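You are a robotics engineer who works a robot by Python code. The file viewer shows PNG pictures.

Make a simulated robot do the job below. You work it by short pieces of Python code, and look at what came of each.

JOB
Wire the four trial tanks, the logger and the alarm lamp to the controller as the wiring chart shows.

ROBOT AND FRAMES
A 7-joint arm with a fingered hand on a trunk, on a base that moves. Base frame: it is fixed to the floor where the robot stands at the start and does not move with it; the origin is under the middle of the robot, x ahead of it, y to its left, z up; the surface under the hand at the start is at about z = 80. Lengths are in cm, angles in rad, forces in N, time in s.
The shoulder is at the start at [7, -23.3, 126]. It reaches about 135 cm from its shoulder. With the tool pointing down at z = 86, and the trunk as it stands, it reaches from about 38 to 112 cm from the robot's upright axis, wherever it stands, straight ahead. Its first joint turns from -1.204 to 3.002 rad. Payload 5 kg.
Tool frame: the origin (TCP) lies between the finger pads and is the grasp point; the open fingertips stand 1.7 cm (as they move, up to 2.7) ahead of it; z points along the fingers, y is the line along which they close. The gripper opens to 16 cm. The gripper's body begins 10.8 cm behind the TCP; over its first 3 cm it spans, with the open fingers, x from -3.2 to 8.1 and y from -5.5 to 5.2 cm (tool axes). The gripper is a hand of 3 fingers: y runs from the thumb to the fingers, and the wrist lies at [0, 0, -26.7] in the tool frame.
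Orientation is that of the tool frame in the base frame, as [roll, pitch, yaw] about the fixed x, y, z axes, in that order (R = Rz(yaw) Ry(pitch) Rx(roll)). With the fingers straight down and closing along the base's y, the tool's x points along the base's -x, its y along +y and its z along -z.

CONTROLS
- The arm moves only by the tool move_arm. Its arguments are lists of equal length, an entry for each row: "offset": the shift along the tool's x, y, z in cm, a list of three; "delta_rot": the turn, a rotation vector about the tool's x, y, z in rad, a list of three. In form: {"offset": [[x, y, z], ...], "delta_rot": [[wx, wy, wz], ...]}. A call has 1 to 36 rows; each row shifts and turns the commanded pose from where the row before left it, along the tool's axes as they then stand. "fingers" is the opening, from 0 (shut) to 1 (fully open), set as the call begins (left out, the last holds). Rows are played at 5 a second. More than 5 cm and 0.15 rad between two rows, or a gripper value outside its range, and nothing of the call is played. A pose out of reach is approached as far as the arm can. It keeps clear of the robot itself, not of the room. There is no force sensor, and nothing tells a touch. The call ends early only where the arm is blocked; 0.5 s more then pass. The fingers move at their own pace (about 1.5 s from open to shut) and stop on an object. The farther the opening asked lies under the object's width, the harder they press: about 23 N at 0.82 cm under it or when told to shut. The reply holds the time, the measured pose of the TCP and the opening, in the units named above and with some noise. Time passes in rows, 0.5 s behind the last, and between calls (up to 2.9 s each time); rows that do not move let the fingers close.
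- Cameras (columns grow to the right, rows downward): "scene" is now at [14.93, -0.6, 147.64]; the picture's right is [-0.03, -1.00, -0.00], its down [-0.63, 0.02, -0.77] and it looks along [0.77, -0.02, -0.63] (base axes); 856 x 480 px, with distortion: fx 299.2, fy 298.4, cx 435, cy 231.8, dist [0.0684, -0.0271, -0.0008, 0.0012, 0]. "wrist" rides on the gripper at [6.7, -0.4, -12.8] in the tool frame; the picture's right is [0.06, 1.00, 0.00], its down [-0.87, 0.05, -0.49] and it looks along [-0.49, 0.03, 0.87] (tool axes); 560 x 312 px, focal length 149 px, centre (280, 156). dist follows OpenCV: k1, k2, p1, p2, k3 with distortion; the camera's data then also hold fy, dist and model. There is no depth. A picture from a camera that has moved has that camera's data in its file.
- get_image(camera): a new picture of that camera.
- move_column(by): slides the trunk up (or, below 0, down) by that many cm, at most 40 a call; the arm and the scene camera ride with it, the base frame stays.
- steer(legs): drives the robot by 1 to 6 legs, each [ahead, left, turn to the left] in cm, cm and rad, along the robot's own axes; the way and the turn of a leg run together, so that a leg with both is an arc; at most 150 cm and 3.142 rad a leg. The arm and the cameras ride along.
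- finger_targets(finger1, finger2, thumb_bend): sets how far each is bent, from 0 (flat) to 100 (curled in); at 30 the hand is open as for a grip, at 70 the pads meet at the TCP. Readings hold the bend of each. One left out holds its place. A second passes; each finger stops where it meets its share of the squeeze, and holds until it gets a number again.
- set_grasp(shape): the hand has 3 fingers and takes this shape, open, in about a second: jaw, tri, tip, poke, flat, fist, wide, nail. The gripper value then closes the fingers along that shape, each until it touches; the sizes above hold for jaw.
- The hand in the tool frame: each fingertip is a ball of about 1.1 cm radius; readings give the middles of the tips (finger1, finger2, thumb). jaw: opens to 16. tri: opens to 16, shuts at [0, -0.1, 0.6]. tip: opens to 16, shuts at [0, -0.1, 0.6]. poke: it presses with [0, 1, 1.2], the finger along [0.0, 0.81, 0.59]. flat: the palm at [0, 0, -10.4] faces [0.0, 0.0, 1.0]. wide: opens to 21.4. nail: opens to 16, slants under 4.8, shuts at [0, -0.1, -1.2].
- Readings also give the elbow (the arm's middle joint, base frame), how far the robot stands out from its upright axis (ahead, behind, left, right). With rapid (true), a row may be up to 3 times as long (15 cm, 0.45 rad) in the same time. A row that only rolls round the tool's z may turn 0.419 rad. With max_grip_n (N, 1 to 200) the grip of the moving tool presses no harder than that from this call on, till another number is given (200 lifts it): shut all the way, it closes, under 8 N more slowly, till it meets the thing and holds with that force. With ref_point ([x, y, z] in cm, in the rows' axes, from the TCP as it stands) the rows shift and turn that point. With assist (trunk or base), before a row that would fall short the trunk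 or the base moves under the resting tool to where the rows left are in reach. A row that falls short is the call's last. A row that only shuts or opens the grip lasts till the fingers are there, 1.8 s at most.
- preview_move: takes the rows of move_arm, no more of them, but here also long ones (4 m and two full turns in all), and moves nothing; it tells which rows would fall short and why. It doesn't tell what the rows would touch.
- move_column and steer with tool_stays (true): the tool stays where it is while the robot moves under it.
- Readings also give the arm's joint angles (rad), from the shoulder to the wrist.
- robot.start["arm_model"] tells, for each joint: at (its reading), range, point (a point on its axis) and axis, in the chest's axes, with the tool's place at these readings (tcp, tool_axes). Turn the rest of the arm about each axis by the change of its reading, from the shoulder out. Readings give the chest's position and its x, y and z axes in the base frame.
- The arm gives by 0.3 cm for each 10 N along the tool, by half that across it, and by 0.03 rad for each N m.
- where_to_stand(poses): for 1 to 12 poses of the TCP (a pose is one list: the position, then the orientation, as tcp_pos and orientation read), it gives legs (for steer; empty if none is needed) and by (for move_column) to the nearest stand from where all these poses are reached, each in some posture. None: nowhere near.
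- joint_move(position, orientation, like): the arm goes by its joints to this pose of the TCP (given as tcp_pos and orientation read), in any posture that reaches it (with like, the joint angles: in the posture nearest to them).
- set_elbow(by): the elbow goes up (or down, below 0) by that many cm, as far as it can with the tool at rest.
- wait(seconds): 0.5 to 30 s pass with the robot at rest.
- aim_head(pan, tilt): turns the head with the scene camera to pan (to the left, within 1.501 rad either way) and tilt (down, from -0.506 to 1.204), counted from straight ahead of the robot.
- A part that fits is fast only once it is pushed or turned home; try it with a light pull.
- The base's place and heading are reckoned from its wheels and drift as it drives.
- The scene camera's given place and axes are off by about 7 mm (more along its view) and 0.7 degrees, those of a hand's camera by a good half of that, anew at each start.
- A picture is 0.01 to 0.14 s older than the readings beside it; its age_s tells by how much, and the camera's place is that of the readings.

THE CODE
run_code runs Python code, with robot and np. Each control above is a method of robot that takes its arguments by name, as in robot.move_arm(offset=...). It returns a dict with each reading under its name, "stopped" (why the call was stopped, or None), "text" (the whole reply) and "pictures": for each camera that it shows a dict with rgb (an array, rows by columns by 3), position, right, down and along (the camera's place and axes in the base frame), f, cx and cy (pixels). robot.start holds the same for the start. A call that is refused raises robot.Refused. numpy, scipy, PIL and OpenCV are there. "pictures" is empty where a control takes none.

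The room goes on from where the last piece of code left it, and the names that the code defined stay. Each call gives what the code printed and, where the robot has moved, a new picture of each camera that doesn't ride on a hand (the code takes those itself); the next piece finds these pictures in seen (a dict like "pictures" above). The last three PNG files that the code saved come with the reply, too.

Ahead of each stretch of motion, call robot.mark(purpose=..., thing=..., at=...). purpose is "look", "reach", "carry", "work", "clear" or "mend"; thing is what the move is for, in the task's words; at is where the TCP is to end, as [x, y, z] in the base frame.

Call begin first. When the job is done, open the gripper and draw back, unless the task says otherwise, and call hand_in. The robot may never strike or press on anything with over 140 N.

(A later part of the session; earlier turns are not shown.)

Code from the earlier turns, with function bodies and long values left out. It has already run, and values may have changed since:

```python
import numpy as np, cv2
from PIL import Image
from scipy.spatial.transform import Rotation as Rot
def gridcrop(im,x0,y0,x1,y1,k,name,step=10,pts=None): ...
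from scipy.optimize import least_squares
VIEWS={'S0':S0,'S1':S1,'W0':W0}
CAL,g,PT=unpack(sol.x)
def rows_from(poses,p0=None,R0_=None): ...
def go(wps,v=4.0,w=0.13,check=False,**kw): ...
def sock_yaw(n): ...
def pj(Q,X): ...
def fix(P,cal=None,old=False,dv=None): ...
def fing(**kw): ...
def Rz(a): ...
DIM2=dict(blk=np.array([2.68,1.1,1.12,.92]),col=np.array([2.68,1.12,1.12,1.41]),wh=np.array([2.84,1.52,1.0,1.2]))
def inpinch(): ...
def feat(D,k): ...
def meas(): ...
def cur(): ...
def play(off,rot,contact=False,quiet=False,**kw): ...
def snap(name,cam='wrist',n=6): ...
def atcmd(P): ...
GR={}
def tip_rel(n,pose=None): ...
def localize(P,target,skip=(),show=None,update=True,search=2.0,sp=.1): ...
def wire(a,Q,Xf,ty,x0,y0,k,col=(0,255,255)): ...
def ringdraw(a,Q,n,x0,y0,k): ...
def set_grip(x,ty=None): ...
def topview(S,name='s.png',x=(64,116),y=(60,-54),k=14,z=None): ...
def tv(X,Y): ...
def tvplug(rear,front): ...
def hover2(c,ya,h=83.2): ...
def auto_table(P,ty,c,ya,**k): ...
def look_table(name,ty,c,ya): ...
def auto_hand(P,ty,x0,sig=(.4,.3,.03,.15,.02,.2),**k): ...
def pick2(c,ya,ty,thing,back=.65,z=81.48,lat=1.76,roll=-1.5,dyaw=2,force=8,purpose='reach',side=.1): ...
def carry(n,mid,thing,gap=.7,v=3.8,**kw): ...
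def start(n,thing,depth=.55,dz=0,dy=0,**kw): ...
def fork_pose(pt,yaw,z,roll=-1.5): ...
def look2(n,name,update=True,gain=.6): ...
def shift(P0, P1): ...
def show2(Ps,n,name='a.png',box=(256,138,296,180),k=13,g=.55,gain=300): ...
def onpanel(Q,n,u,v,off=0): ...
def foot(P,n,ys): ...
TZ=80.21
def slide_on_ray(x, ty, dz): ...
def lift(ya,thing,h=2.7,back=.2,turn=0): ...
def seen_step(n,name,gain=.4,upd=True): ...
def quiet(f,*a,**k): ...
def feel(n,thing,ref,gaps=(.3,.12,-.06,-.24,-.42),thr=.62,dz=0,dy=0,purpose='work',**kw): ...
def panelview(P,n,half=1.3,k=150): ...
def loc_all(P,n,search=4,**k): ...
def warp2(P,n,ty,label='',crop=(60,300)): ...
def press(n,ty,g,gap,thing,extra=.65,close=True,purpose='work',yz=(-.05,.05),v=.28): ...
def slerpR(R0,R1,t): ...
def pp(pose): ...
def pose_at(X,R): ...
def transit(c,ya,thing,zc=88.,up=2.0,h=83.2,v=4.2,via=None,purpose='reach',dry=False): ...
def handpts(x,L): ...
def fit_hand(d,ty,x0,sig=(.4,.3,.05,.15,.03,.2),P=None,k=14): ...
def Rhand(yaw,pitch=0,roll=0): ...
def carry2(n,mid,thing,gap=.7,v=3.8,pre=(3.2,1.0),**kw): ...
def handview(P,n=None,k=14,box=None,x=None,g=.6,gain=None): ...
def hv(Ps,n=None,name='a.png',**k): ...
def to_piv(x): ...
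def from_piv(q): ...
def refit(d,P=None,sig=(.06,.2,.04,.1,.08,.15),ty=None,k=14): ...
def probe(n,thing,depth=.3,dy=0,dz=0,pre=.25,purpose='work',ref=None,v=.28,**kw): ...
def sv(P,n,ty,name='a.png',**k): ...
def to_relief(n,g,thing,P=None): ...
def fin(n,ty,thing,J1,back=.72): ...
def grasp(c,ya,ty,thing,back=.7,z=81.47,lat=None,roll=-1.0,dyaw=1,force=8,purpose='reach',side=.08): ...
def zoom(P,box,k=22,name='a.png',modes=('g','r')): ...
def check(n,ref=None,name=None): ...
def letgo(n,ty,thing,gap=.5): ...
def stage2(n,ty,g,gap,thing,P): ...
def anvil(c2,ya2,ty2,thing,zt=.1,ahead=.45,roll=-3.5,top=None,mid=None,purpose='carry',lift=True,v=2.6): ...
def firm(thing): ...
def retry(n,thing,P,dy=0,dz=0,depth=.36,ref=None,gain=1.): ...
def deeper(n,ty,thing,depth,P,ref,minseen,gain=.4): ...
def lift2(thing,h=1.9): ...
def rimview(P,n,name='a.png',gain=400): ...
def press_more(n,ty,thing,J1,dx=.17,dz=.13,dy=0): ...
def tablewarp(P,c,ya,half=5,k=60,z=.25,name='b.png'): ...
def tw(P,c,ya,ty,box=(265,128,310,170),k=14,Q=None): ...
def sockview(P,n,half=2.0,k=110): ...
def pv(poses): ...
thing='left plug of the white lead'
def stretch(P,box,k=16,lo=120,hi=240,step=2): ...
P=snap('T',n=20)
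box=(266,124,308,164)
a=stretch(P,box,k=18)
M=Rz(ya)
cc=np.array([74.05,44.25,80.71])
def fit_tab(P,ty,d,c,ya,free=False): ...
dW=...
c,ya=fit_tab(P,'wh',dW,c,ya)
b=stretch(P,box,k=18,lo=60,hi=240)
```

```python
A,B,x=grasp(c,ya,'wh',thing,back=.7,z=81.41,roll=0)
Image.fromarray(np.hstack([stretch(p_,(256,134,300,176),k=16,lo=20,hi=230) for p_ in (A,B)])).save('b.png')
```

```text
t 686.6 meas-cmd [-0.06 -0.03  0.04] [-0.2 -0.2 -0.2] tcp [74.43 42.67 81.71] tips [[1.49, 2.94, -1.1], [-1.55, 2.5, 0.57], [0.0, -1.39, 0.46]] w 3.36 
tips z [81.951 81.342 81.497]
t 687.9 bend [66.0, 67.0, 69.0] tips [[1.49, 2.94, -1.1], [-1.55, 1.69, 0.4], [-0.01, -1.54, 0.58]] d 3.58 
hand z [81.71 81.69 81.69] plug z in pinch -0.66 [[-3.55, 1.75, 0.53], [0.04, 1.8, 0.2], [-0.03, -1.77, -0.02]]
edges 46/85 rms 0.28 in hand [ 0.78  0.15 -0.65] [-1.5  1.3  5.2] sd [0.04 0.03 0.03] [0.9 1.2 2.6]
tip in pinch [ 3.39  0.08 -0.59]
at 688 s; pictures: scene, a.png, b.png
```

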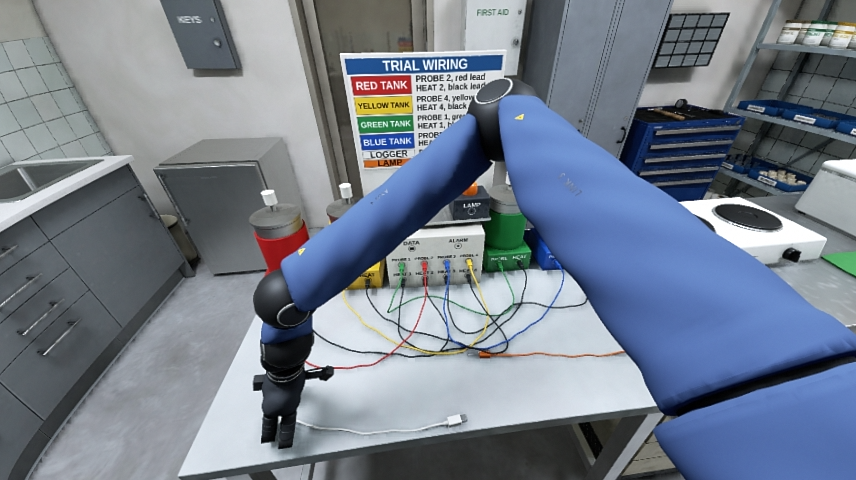

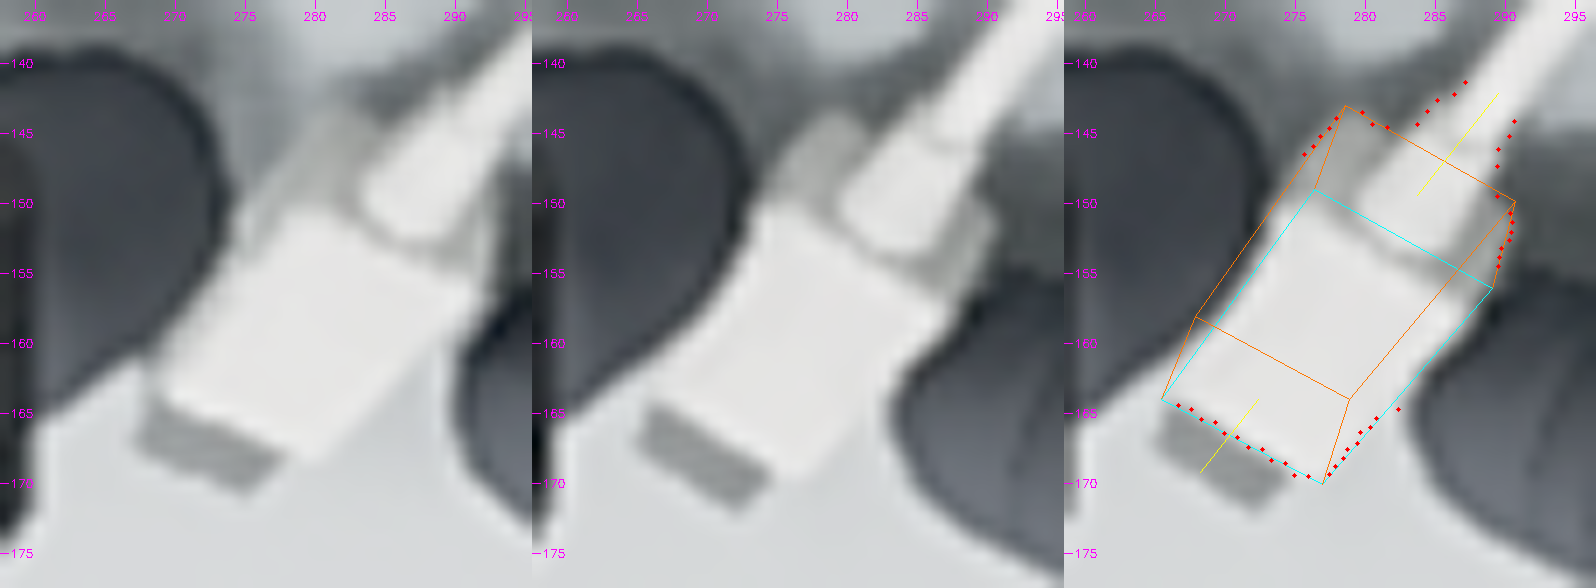

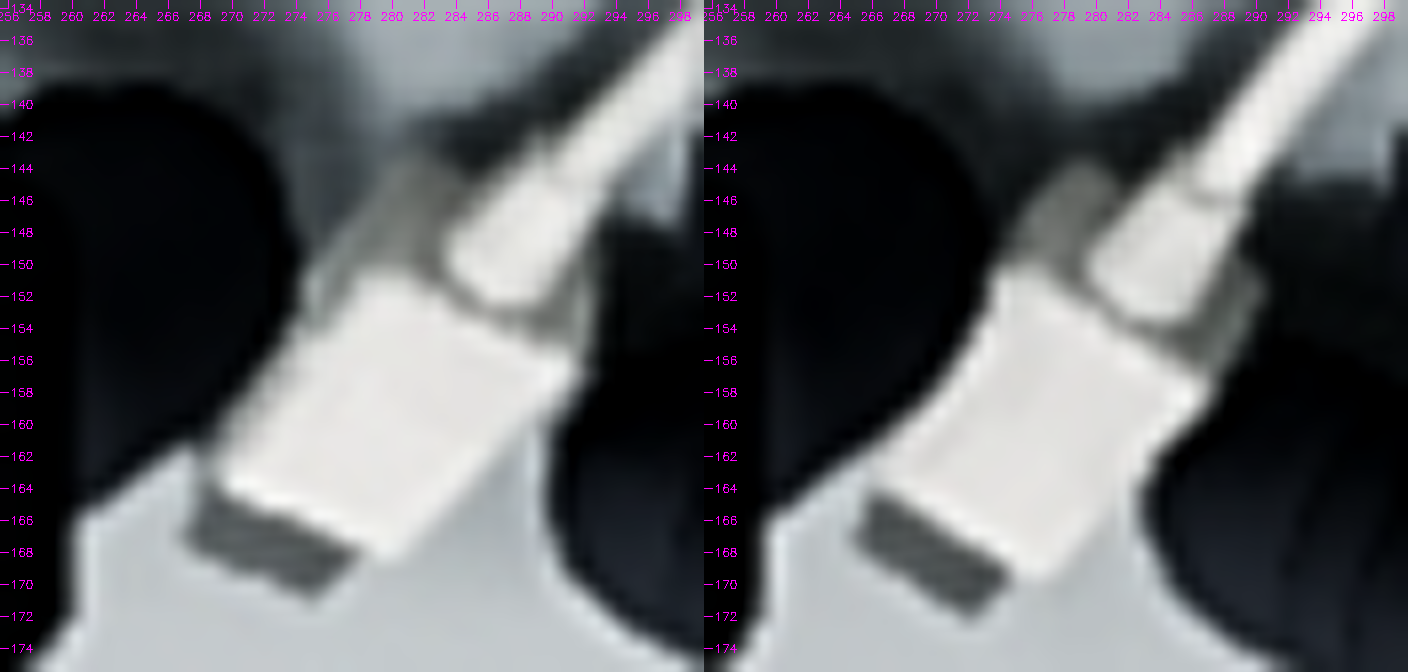

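```python
C,ok=lift2(thing); print(ok,inpinch().tolist())
Image.fromarray(np.hstack([stretch(p_,(256,134,300,176),k=16,lo=20,hi=230) for p_ in (B,C)])).save('b.png')
dA={(-1,-1,1):(279.1,149.7),(-1,1,1):(292.4,156.0),(1,1,1):(280.4,168.9),(1,-1,1):(268.6,163.6),(-1,-1,-1):(281.3,142.8),(-1,1,-1):(292.9,149.1)}
cA,yA=fit_tab(A,'wh',dA,c,ya); fit_tab(A,'wh',dA,c,ya,True)
QA=fix(atcmd(A)); QT=fix(atcmd(VIEWS['T']))
def res(q):
    L=np.array([[1.42+q[0],-q[1]/2,q[2]/2],[1.42+q[0],q[1]/2,q[2]/2]])
    return np.r_[(pj(QA,cA+L@Rz(yA).T)-[[266.8,167.3],[275.1,170.9]]).ravel(),(pj(QT,c+L[1:]@Rz(ya).T)-[[277.9,159.8]]).ravel(),(q[2]-.8)/.05]
s=least_squares(res,[1.2,1.17,.8]); print('shell len,width,height',s.x.round(2),s.fun.round(1))
```

```text
plug shift px [-2.  4.] match 0.79
False [[-3.55, 1.75, 0.53], [-0.04, 1.91, 0.16], [-0.03, -1.77, -0.02]]
[74.09 44.19 72.96] [ 0.4 -0.2  0.1 -0.4 -0.3  0.4 -0.3  0.6 -0.4  0.1  0.4 -0.2]
[74.08 44.15 72.51  2.7   1.52] [ 0.3 -0.1 -0.1 -0.2 -0.1 -0.1  0.   0.  -0.4  0.3  0.3  0. ]
shell len,width,height [0.87 1.04 0.79] [ 0.6  0.8  0.1  0.6  0.8 -0.1 -0.2]
at 689 s; pictures: scene, b.png
```

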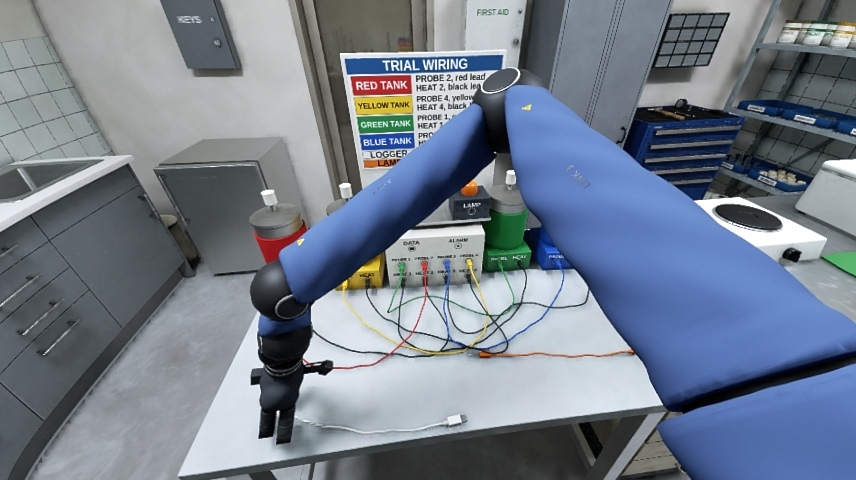

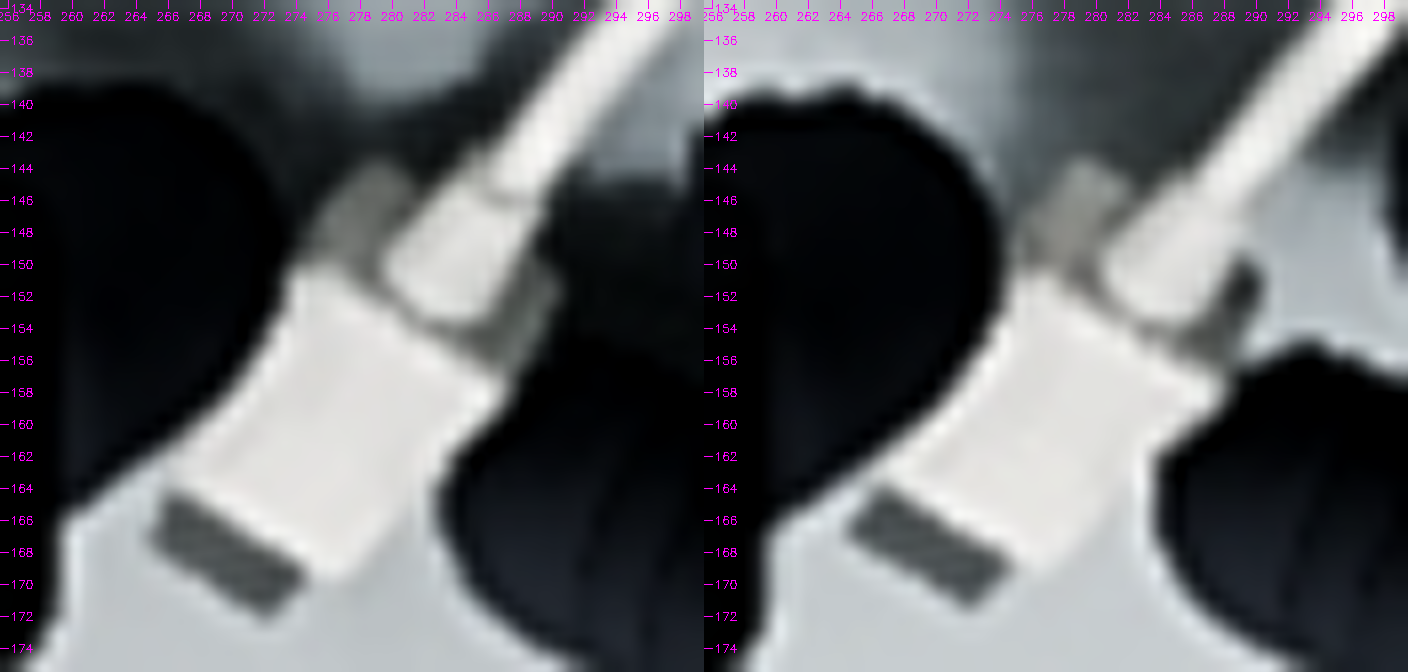

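```python
DIM2['wh']=type(DIM2['wh'])([2.78,1.52,1.0,1.1]) if not isinstance(DIM2['wh'],np.ndarray) else np.array([2.78,1.52,1.0,1.1])
x=fit_hand({(-1,-1,1):(275.3,149.8),(-1,1,1):(288.6,157.2),(1,1,1):(276.6,169.8),(1,-1,1):(265.6,163.2),(-1,-1,-1):(278.8,143.1),(-1,1,-1):(290.6,150.3)},'wh',[.72,.05,-.58,-.05,0,.1],sig=(.3,.3,.05,.2,.03,.3),P=C); set_grip(x,'wh')
ca=np.array([90.3,33.3,0]); yc=58.
Rh=Rhand(yc-np.degrees(x[3]),0,-3); X=np.array([ca[0],ca[1],83.0])-Rz(yc)@np.array([x[0],x[1],0]); tg=pose_at(X,Rh)
robot.mark(purpose='carry',thing=thing+', firming the grip on the way',at=tg[0].round(1).tolist())
go([pose_at([77,42,85.6],Rhand(72))+(1.4,),pose_at([85,36.5,86.2],Rhand(65)),tg+(1.2,)],v=2.2,w=.1)
C2=snap('g2',n=10); print(inpinch().tolist())
tablewarp(C2,ca,yc,half=6,k=70,z=.24)
S=snap('S',cam='scene',n=6); topview(S)
Image.fromarray(np.hstack([stretch(p_,(256,134,300,176),k=16,lo=20,hi=230) for p_ in (C,C2)])).save('a.png')
```

```text
in hand [ 0.7   0.11 -0.58] [-1.3 -1.8  7.4] sd [0.06 0.03 0.05] [0.9 1.  1.7] res [ 0.4 -0.3 -0.2 -0.2  0.2 -0.  -0.2  0.1 -0.3  0.2  0.   0.3]
tip in pinch [ 3.19  0.05 -0.65]
t 692.5 meas-cmd [-0.06 -0.01 -0.09] [ 0.2  0.  -0.1] tcp [89.86 31.78 83.28] tips [[1.49, 2.94, -1.1], [-1.51, 1.82, 0.41], [-0.01, -1.5, 0.46]] w 3.34 
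[[-3.55, 1.75, 0.53], [-0.04, 1.91, 0.16], [-0.08, -1.74, 0.09]]
at 693 s; pictures: scene, b.png, s.png, a.png
```

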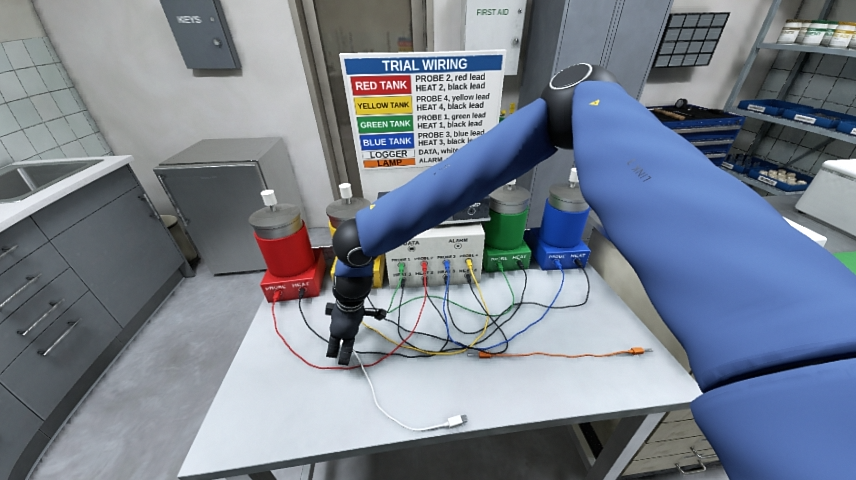

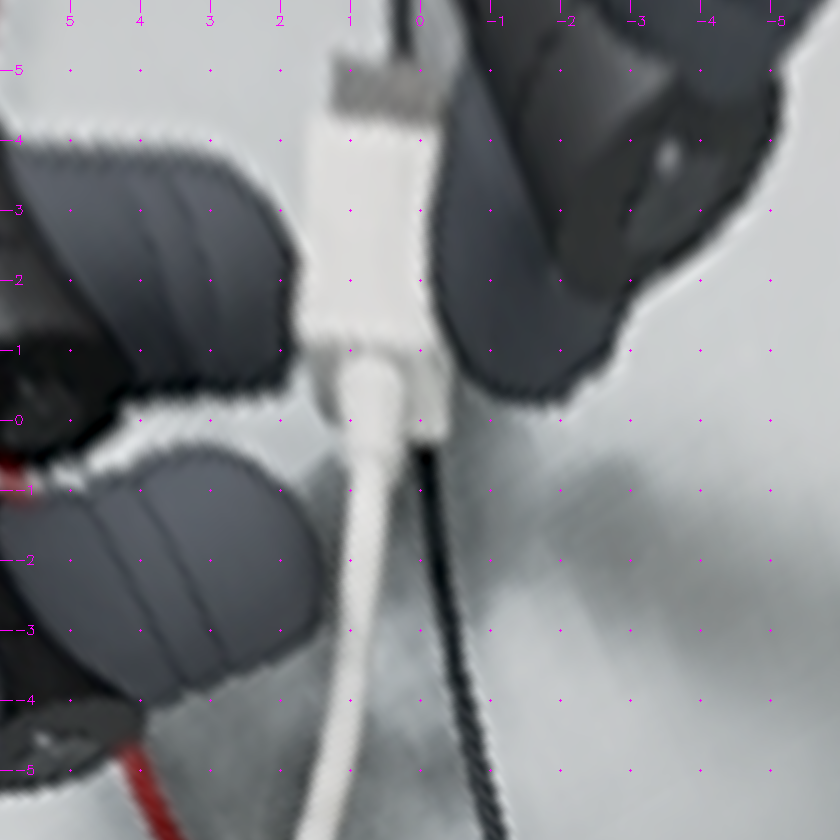

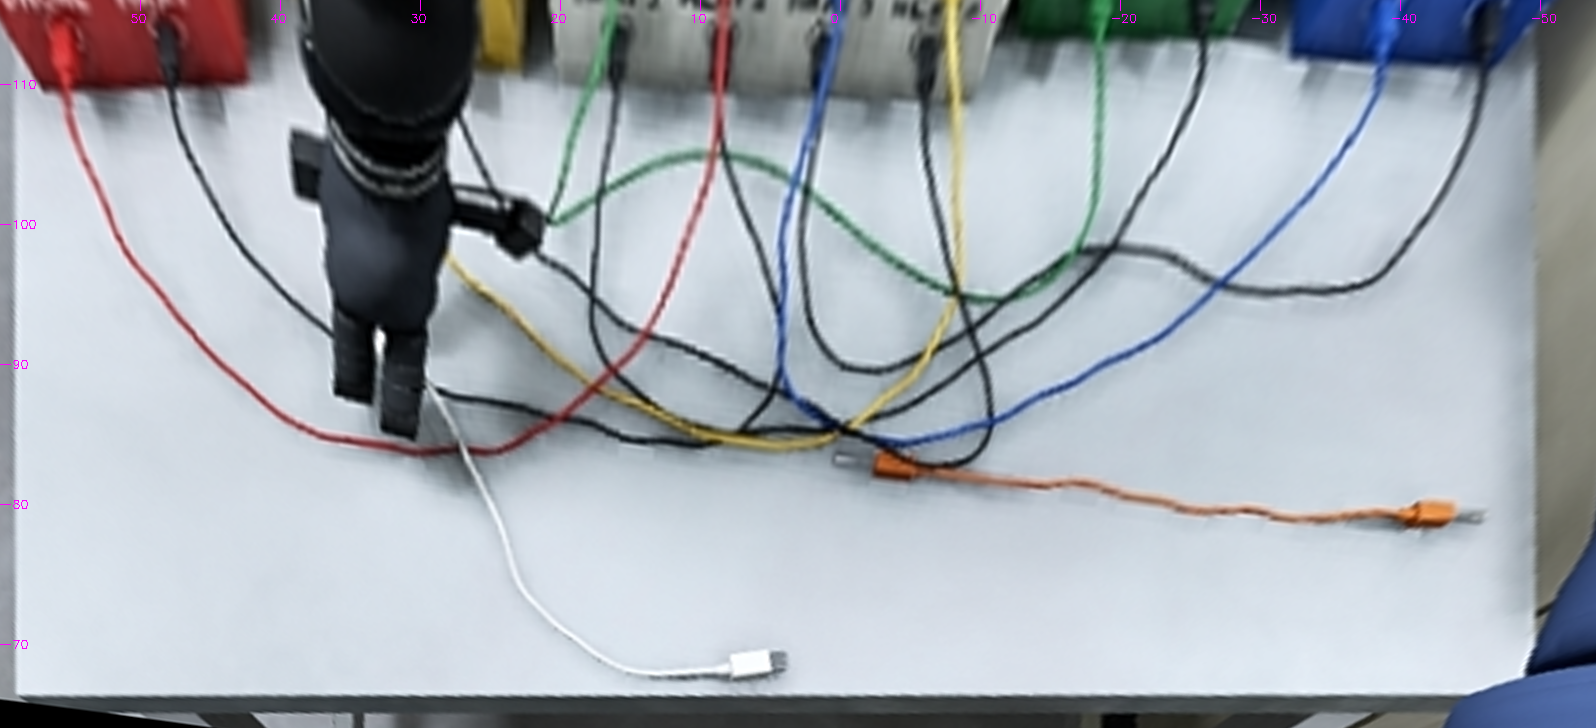

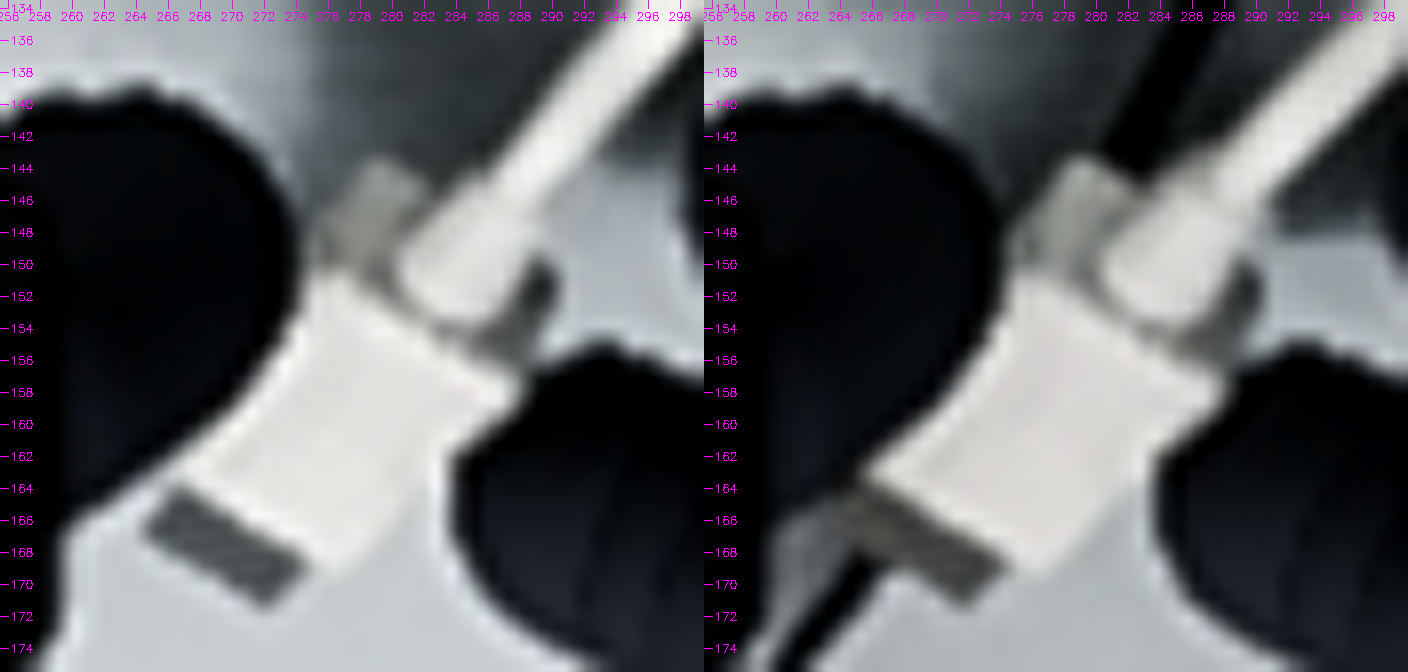

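```python
x=GR['x']; yh=63.; R=Rhand(yh,0,-1.2)
cc=ca+Rz(yc)@np.array([.25,0.04,0]); X=cc-Rz(yh)@np.array([x[0],.1,0]); X[2]=81.2; tg=pose_at(X,R)
robot.mark(purpose='carry',thing=thing+', firming the grip on the way',at=tg[0].round(1).tolist())
go([pose_at(X+[0,0,1.0],R),pose_at(X+[0,0,.55],R)+(.4,),tg+(.28,)],v=.8,w=.1,contact=True)
An=snap('An',n=12); pz=np.mean([pp(meas())[2]-.05 for _ in range(4)]); print('pinch z %.2f plug z in pinch %.2f'%(pz,TZ+.86-pz),inpinch().tolist())
Image.fromarray(np.hstack([stretch(p_,(256,134,300,176),k=16,lo=10,hi=220) for p_ in (C2,An)])).save('a.png')
```

```text
t 694.2 meas-cmd [ 0.04 -0.05  0.12] [ 0.  -0.3 -0.2] tcp [90.12 31.98 81.53] tips [[1.49, 2.94, -1.1], [-1.51, 1.82, 0.41], [-0.02, -1.49, 0.33]] w 3.32 
pinch z 81.35 plug z in pinch -0.28 [[-3.55, 1.75, 0.53], [-0.04, 1.91, 0.16], [-0.12, -1.72, 0.21]]
at 695 s; pictures: scene, a.png
```

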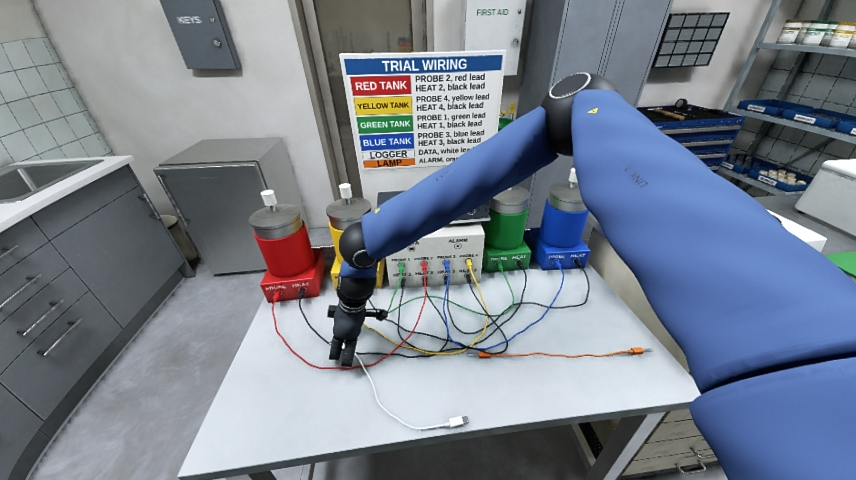

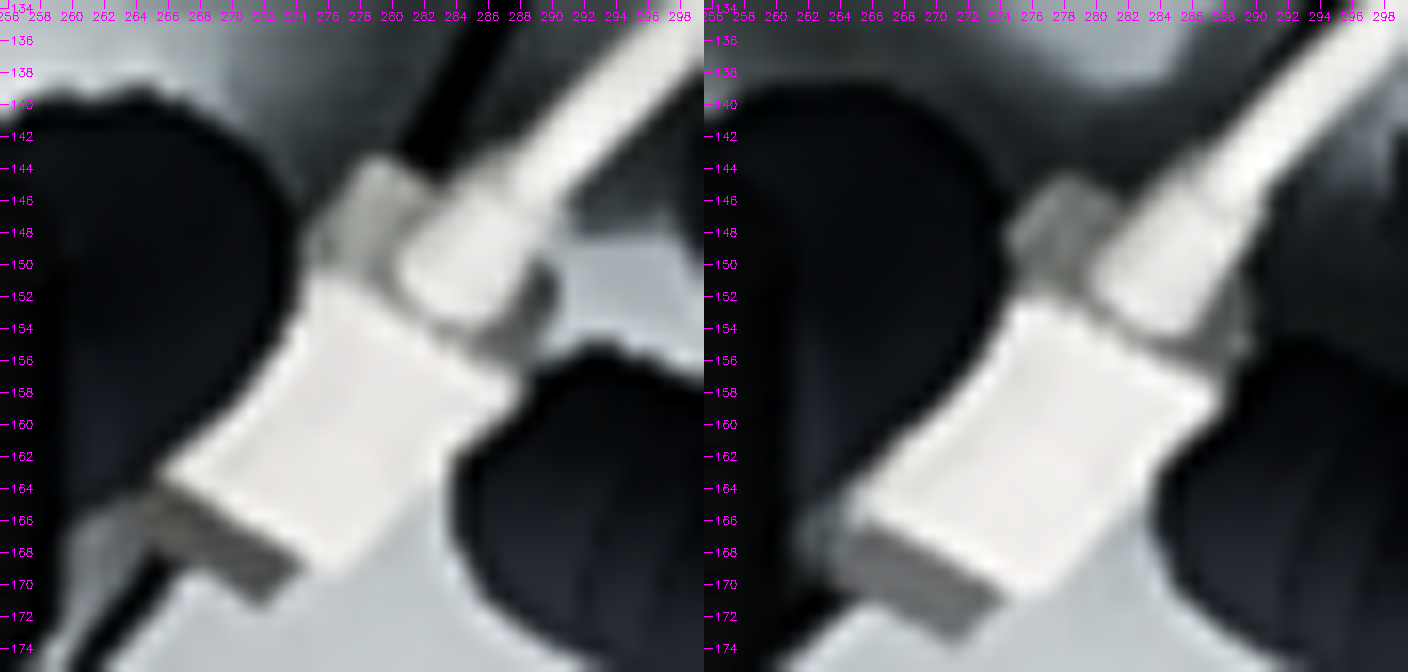

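```python
x=fit_hand({(-1,-1,1):(275.2,151.5),(-1,1,1):(288.4,157.6),(1,1,1):(276.2,171.8),(1,-1,1):(264.5,165.8),(-1,-1,-1):(278.0,144.0)},'wh',[.7,.05,-.3,-.05,0,.05],sig=(.03,.3,.2,.2,.05,.3),P=An)
robot.mark(purpose='carry',thing=thing+', firming the grip on the way',at=(cur()[0]-[0,0,.24]).round(1).tolist())
p,R=cur(); off,rot=rows_from([(p-[0,0,.12],R),(p-[0,0,.24],R)]); play(off,rot,contact=True)
An1=snap('An',n=12); pz=np.mean([pp(meas())[2]-.05 for _ in range(4)]); print('pinch z %.2f plug z in pinch %.2f'%(pz,TZ+.86-pz),inpinch().tolist())
Image.fromarray(np.hstack([stretch(p_,(256,136,300,178),k=16,lo=10,hi=220) for p_ in (An,An1)])).save('a.png')
```

```text
in hand [ 0.7   0.07 -0.31] [-1.8  1.3  4. ] sd [0.03 0.03 0.04] [0.9 1.1 1.9] res [ 0.2 -0.6  0.1  0.3  0.1 -0.2  0.  -0.1 -0.5  0.6]
t 695.5 meas-cmd [0.12 0.06 0.37] [ 0.1 -0.5 -0.2] tcp [90.12 31.98 81.29] tips [[1.49, 2.94, -1.1], [-1.51, 1.82, 0.41], [0.02, -1.55, 0.37]] w 3.32 
pinch z 81.28 plug z in pinch -0.21 [[-3.55, 1.75, 0.53], [-0.04, 1.91, 0.16], [-0.12, -1.79, 0.17]]
at 695 s; pictures: scene, a.png
```

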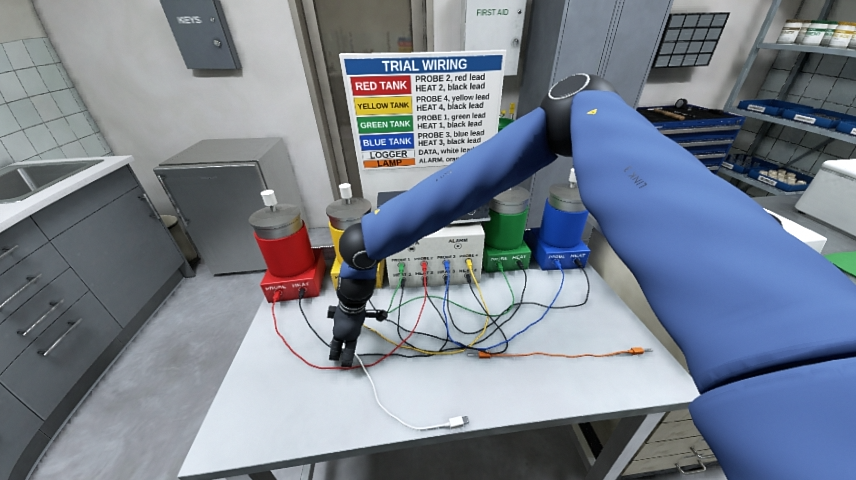

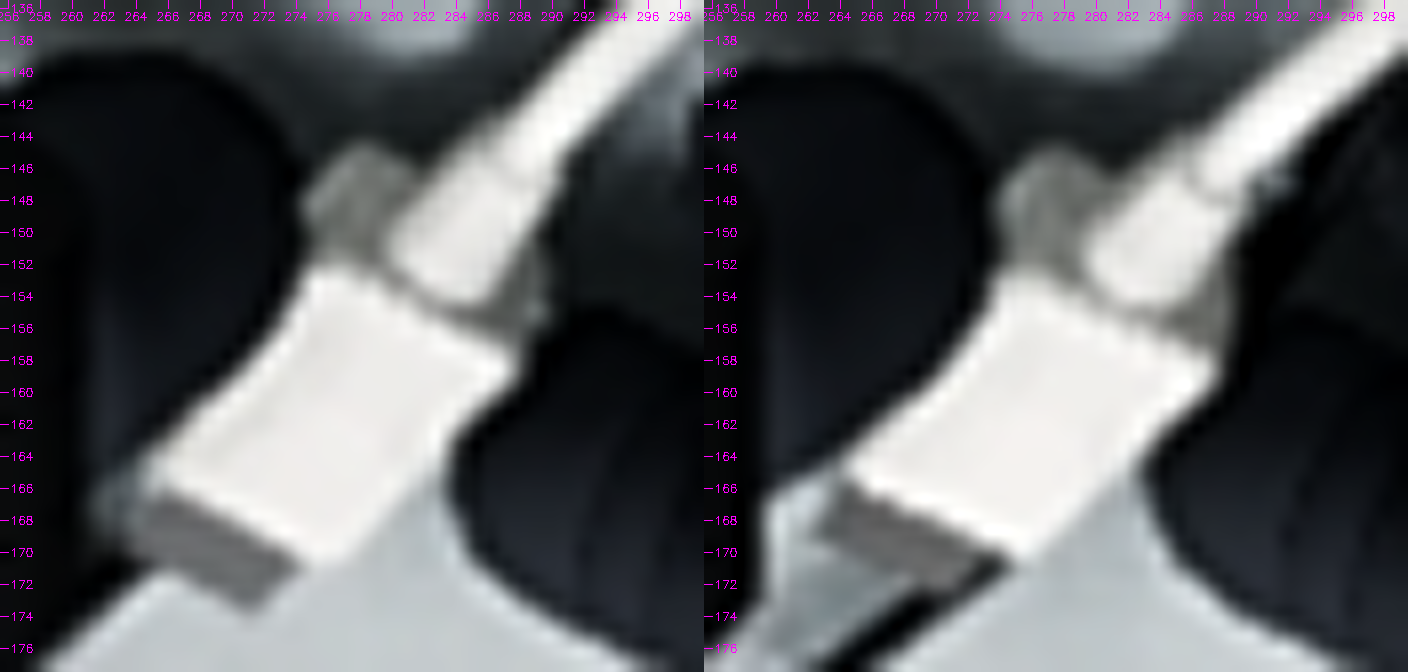

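```python
p,R=cur(); robot.mark(purpose='carry',thing=thing+', firming the grip',at=(p+[0,0,1.15]).round(1).tolist())
off,rot=rows_from([(p+[0,0,z],R) for z in (.35,.7,1.15)]); play(off,rot,max_grip_n=15)
C=snap('g2',n=12); print(inpinch().tolist())
Image.fromarray(np.hstack([stretch(p_,(256,136,300,178),k=16,lo=10,hi=220) for p_ in (An1,C)])).save('a.png')
```

```text
t 696.7 meas-cmd [ 0.03 -0.01 -0.04] [ 0.  -0.2 -0.2] tcp [90.13 31.98 82.42] tips [[1.49, 2.94, -1.1], [-1.43, 1.65, 0.48], [0.02, -1.55, 0.37]] w 3.39 
[[-3.55, 1.75, 0.53], [-0.02, 1.72, 0.09], [-0.12, -1.79, 0.17]]
at 697 s; pictures: scene, a.png
```

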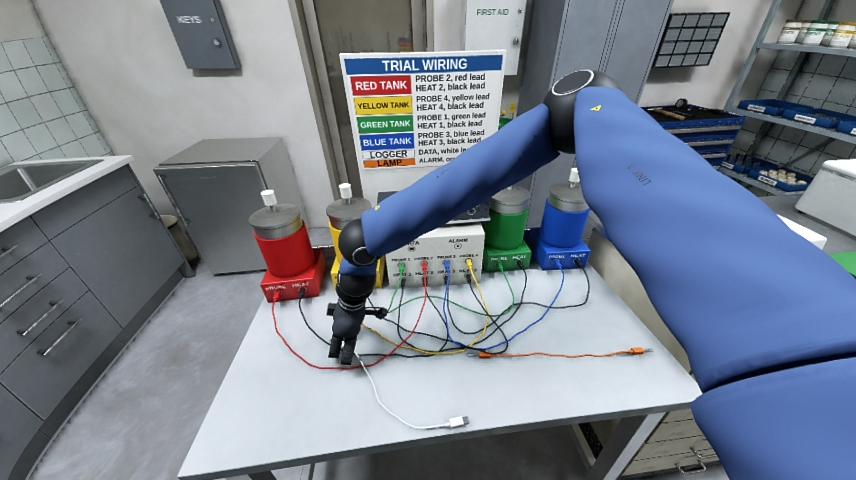

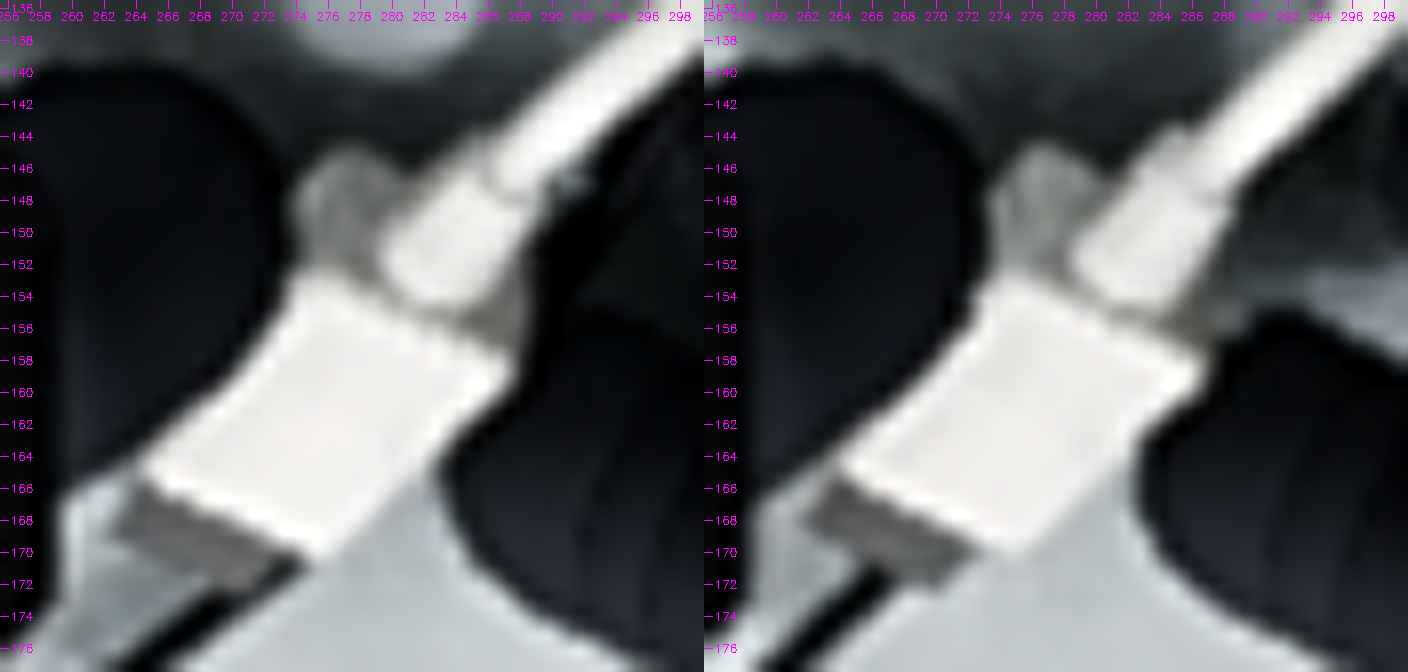

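```python
SH=lambda s:('p',1.39+.95,s*.53,.4)
x=fit_hand({(-1,-1,1):(274.2,151.9),(-1,1,1):(287.4,157.9),(1,1,1):(275.1,170.5),(1,-1,1):(263.8,164.8),(-1,-1,-1):(276.6,144.3),SH(-1):(261.4,168.0),SH(1):(269.9,172.7)},'wh',[.7,0,-.28,-.05,0,.03],sig=(.06,.3,.1,.2,.05,.3),P=C); set_grip(x,'wh')
n='DATA'
mid=[pose_at([90.5,31.5,87.5],Rhand(58))+(2.0,),pose_at([94,25,96.5],Rhand(35)),pose_at([99.5,15.5,99],Rhand(8))]
P=carry2(n,mid,thing,pre=(3.0,.7),v=3.4)
P=snap('DATAb',n=16); localize(P,n,update=False)
a=stretch(P,(250,138,298,186),k=15,lo=10,hi=220); ringdraw(a,P['Q'],n,250,138,15)
Image.fromarray(np.hstack([stretch(C,(250,138,298,186),k=15,lo=10,hi=220),a])).save('a.png')
S=snap('S',cam='scene',n=6); topview(S)
```

```text
in hand [ 0.69 -0.09 -0.32] [-3.7 -2.4  1.1] sd [0.05 0.02 0.05] [0.6 0.8 1.7] res [ 0.2 -0.5  0.   0.3 -0.1 -0.2 -0.6 -0.1 -0.1  0.2  0.6  0.6 -0.  -0.3]
tip in pinch [ 3.17 -0.25 -0.42]
15 rows
t 700.2 meas-cmd [ 0.05 -0.03  0.09] [-0.  -0.   0.2] tcp [105.44  12.09  96.63] tips [[1.49, 2.94, -1.1], [-1.43, 1.65, 0.48], [0.02, -1.55, 0.37]] w 3.39 
rings DATA 0.41(-0.0,-0.1) ALARM 1.00(0.0,0.0) | seen-cmd [ 0.02  0.01 -0.09] [-0.  0.  0.]
tip [-0.63 -0.01 -0.01] [ 0.2 -0.  -0. ]
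rings DATA 0.41(0.0,-0.0) ALARM 1.00(-0.0,0.0) | seen-cmd [ 0. -0. -0.] [-0. -0.  0.]
at 700 s; pictures: scene, a.png, s.png
```

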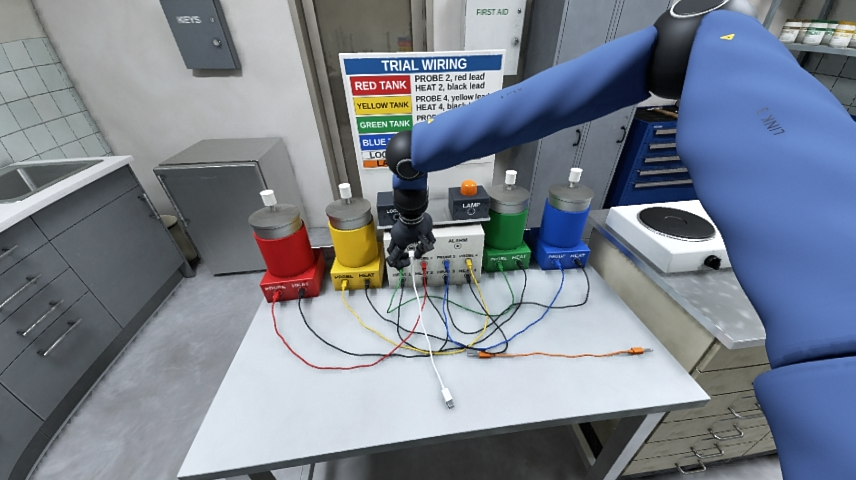

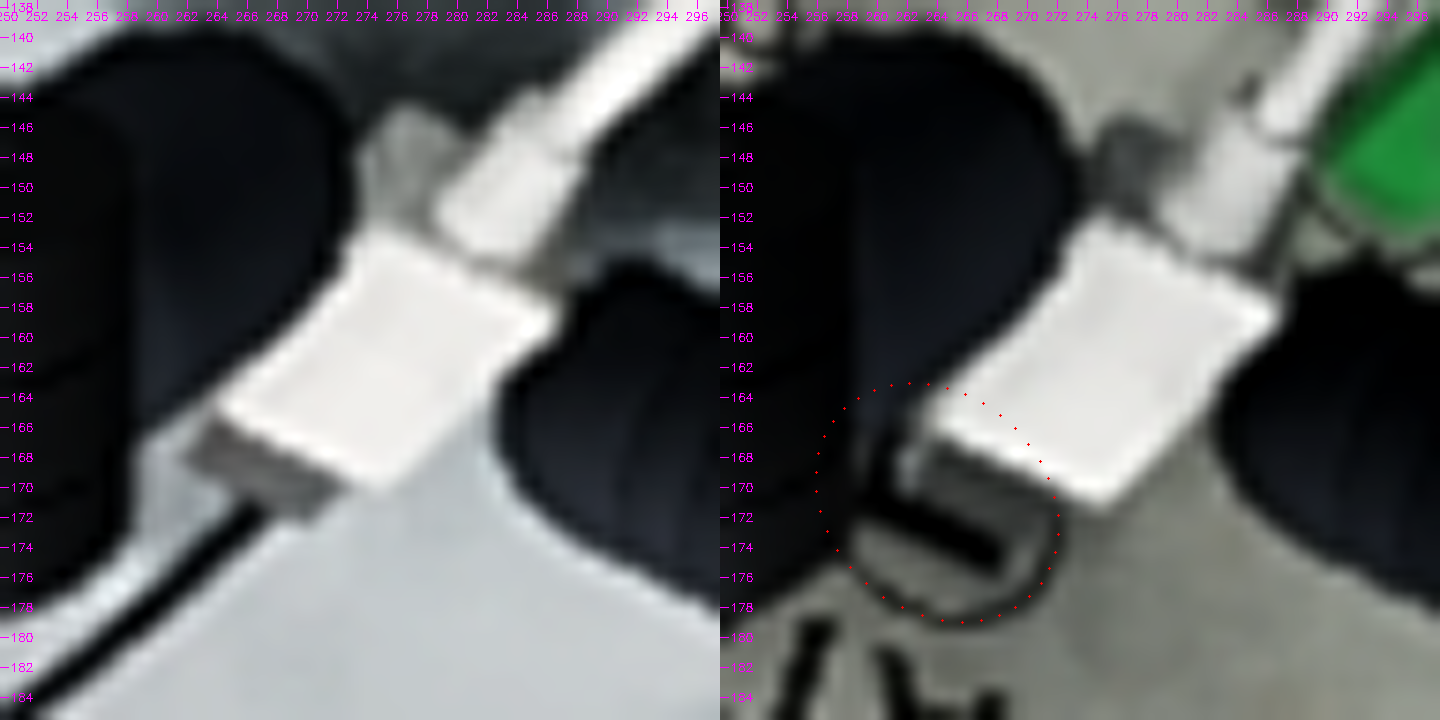

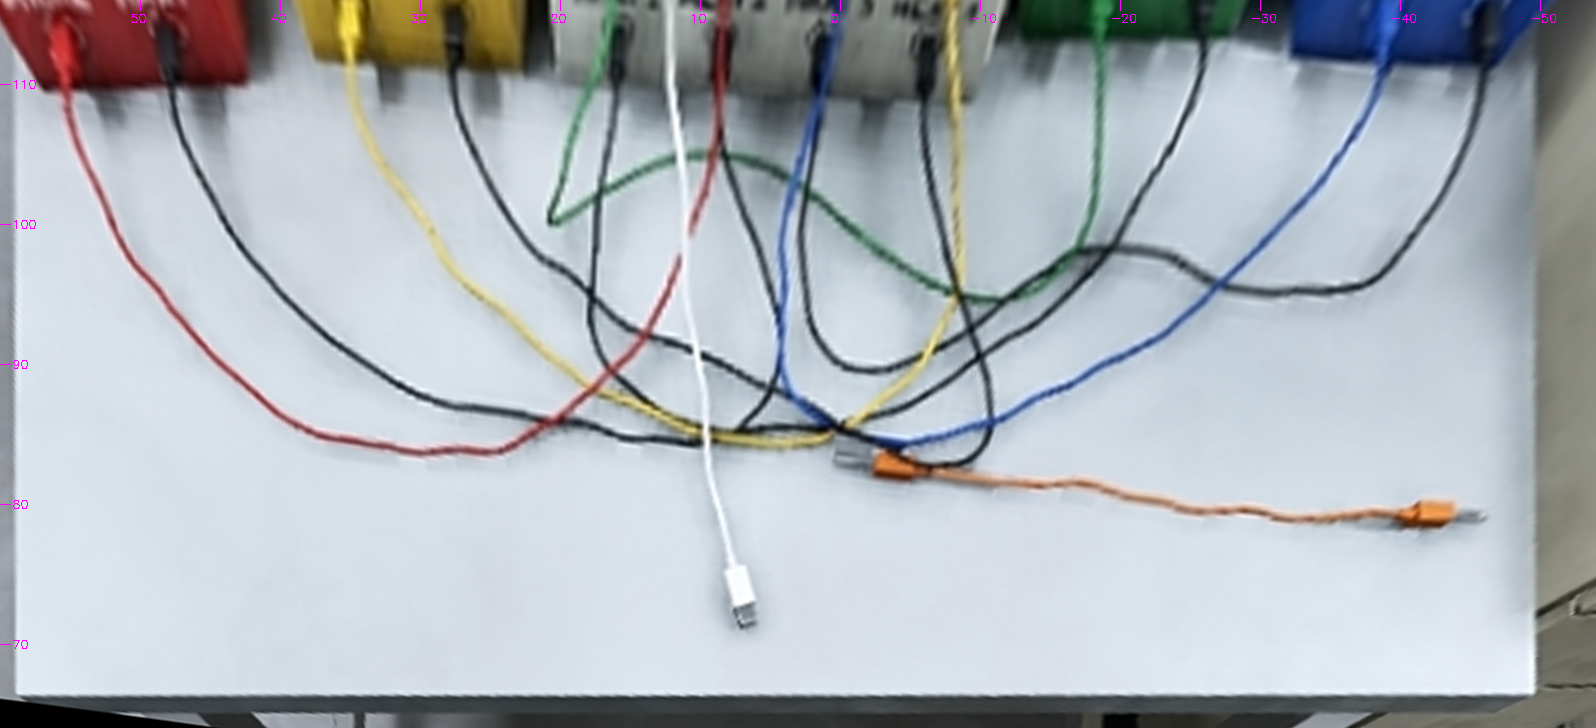

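```python
P=snap('DATAb',n=30); localize(P,n,update=False)
box=(254,148,292,182); k=20
def lin(P,box,k,lo,hi,g=.8):
    im=np.clip((P['rgb'].astype(float)-lo)/(hi-lo),0,1)**g*255
    return gridcrop(im.astype(np.uint8),*box,k,None,step=2)
def rectdraw(a,Q,n,box,k,w=1.29,h=.94,col=(255,0,0)):
    M=Rz(np.degrees(sock_yaw(n))); W=PT[n]+np.array([[0,w/2,h/2],[0,-w/2,h/2],[0,-w/2,-h/2],[0,w/2,-h/2]])@M.T; U=pj(Q,W)
    for p in U: cv2.drawMarker(a,(int(round((p[0]-box[0]+.5)*k)),int(round((p[1]-box[1]+.5)*k))),col,cv2.MARKER_CROSS,11,1)
    return U
a=lin(P,box,k,0,240,.9); b=lin(P,box,k,10,130,.8); print(rectdraw(b,P['Q'],n,box,k).round(1))
Image.fromarray(np.hstack([a,b])).save('a.png')
```

```text
rings DATA 0.41(-0.0,-0.0) ALARM 1.00(0.0,0.0) | seen-cmd [ 0.01 -0.   -0.  ] [-0. -0.  0.]
[[268.  176. ]
 [258.5 171.8]
 [260.5 165.7]
 [269.6 169.9]]
at 700 s; pictures: a.png
```

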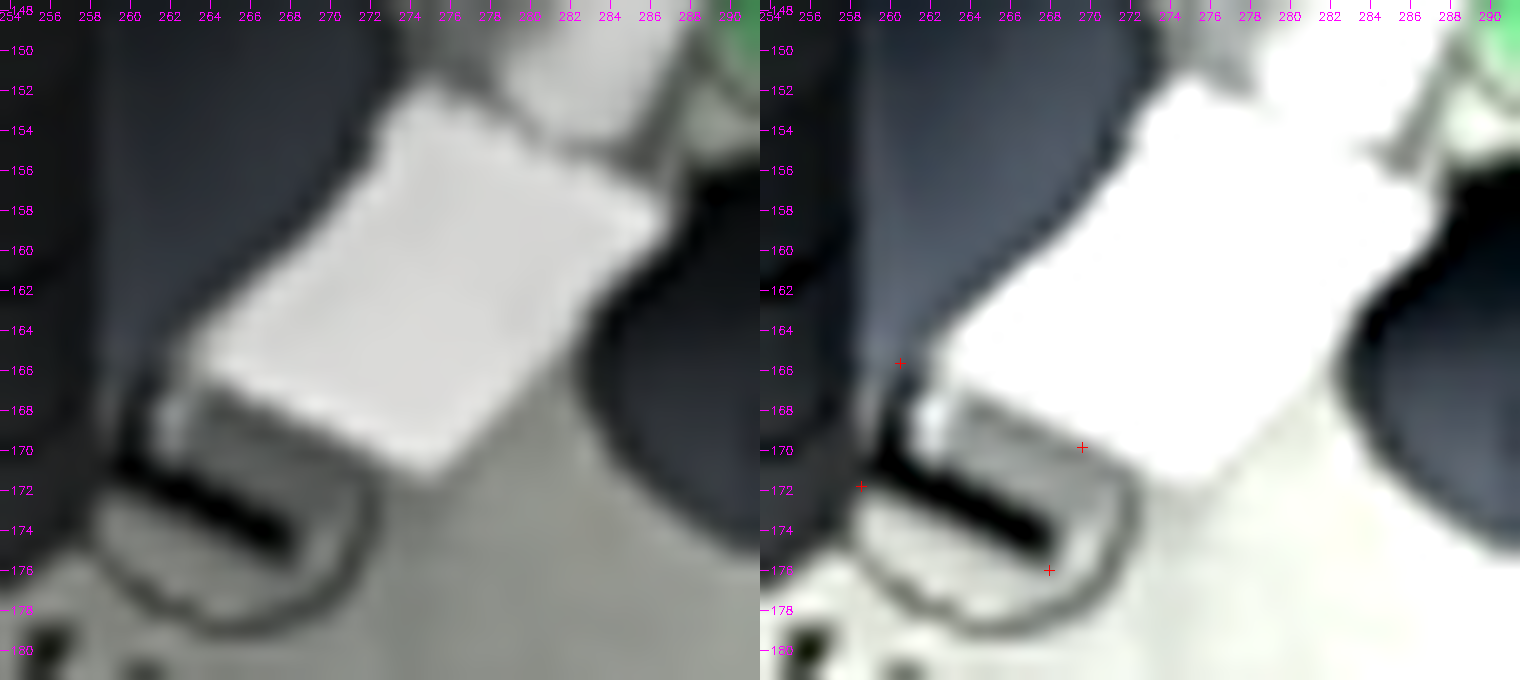

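```python
xC=GR['x'].copy()
dP={(-1,-1,1):(274.3,151.2),(-1,1,1):(287.6,157.5),(1,1,1):(275.0,171.7),(1,-1,1):(263.0,165.8),(-1,-1,-1):(276.3,144.5),SH(-1):(261.0,170.1),SH(1):(269.6,174.0)}
x=refit(dP,P,sig=(.05,.15,.04,.1,.15,.1)); set_grip(x,'wh'); print(tip_rel(n))
# same features on the flat plug (known pose) for bias
dA2=dict(dA); dA2[SH(-1)]=(266.8,167.3); dA2[SH(1)]=(275.1,170.9)
QA=fix(atcmd(A)); 
def fA(q):
    L=np.array([feat(DIM2['wh'],k_) for k_ in dA2]); R=Rz(q[2])@Rot.from_euler('y',-q[3],degrees=True).as_matrix()@Rot.from_euler('x',q[4],degrees=True).as_matrix()
    return (pj(QA,np.array([q[0],q[1],TZ+.5])+L@R.T)-np.array(list(dA2.values()))).ravel()
s=least_squares(fA,[74.1,44.2,73,0,0]); print('flat plug fit: x y yaw pitch roll',s.x.round(2),s.fun.round(1))
Image.fromarray(P['fitim']).save('a.png')
```

```text
in hand [ 0.7  -0.1  -0.25] [-3.6  2.2  0.8] piv change [ 0.01 -0.01  0.01] sd [0.03 0.02 0.03] [0.6 0.8 1.7] res [ 0.2 -0.2 -0.   0.2 -0.2 -0.3 -0.1 -0.  -0.2  0.   0.5  0.2 -0.1 -0. ]
tip in pinch [ 3.18 -0.26 -0.15]
(array([-0.63, -0.01,  0.26]), array([ 0.2,  4.6, -0. ]))
flat plug fit: x y yaw pitch roll [74.09 44.14 72.63 -1.96  0.33] [ 0.2  0.  -0.1 -0.  -0.3 -0.2 -0.2 -0.2 -0.4  0.1  0.5 -0.   0.4  0.2 -0.1  0.1]
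at 700 s; pictures: a.png
```

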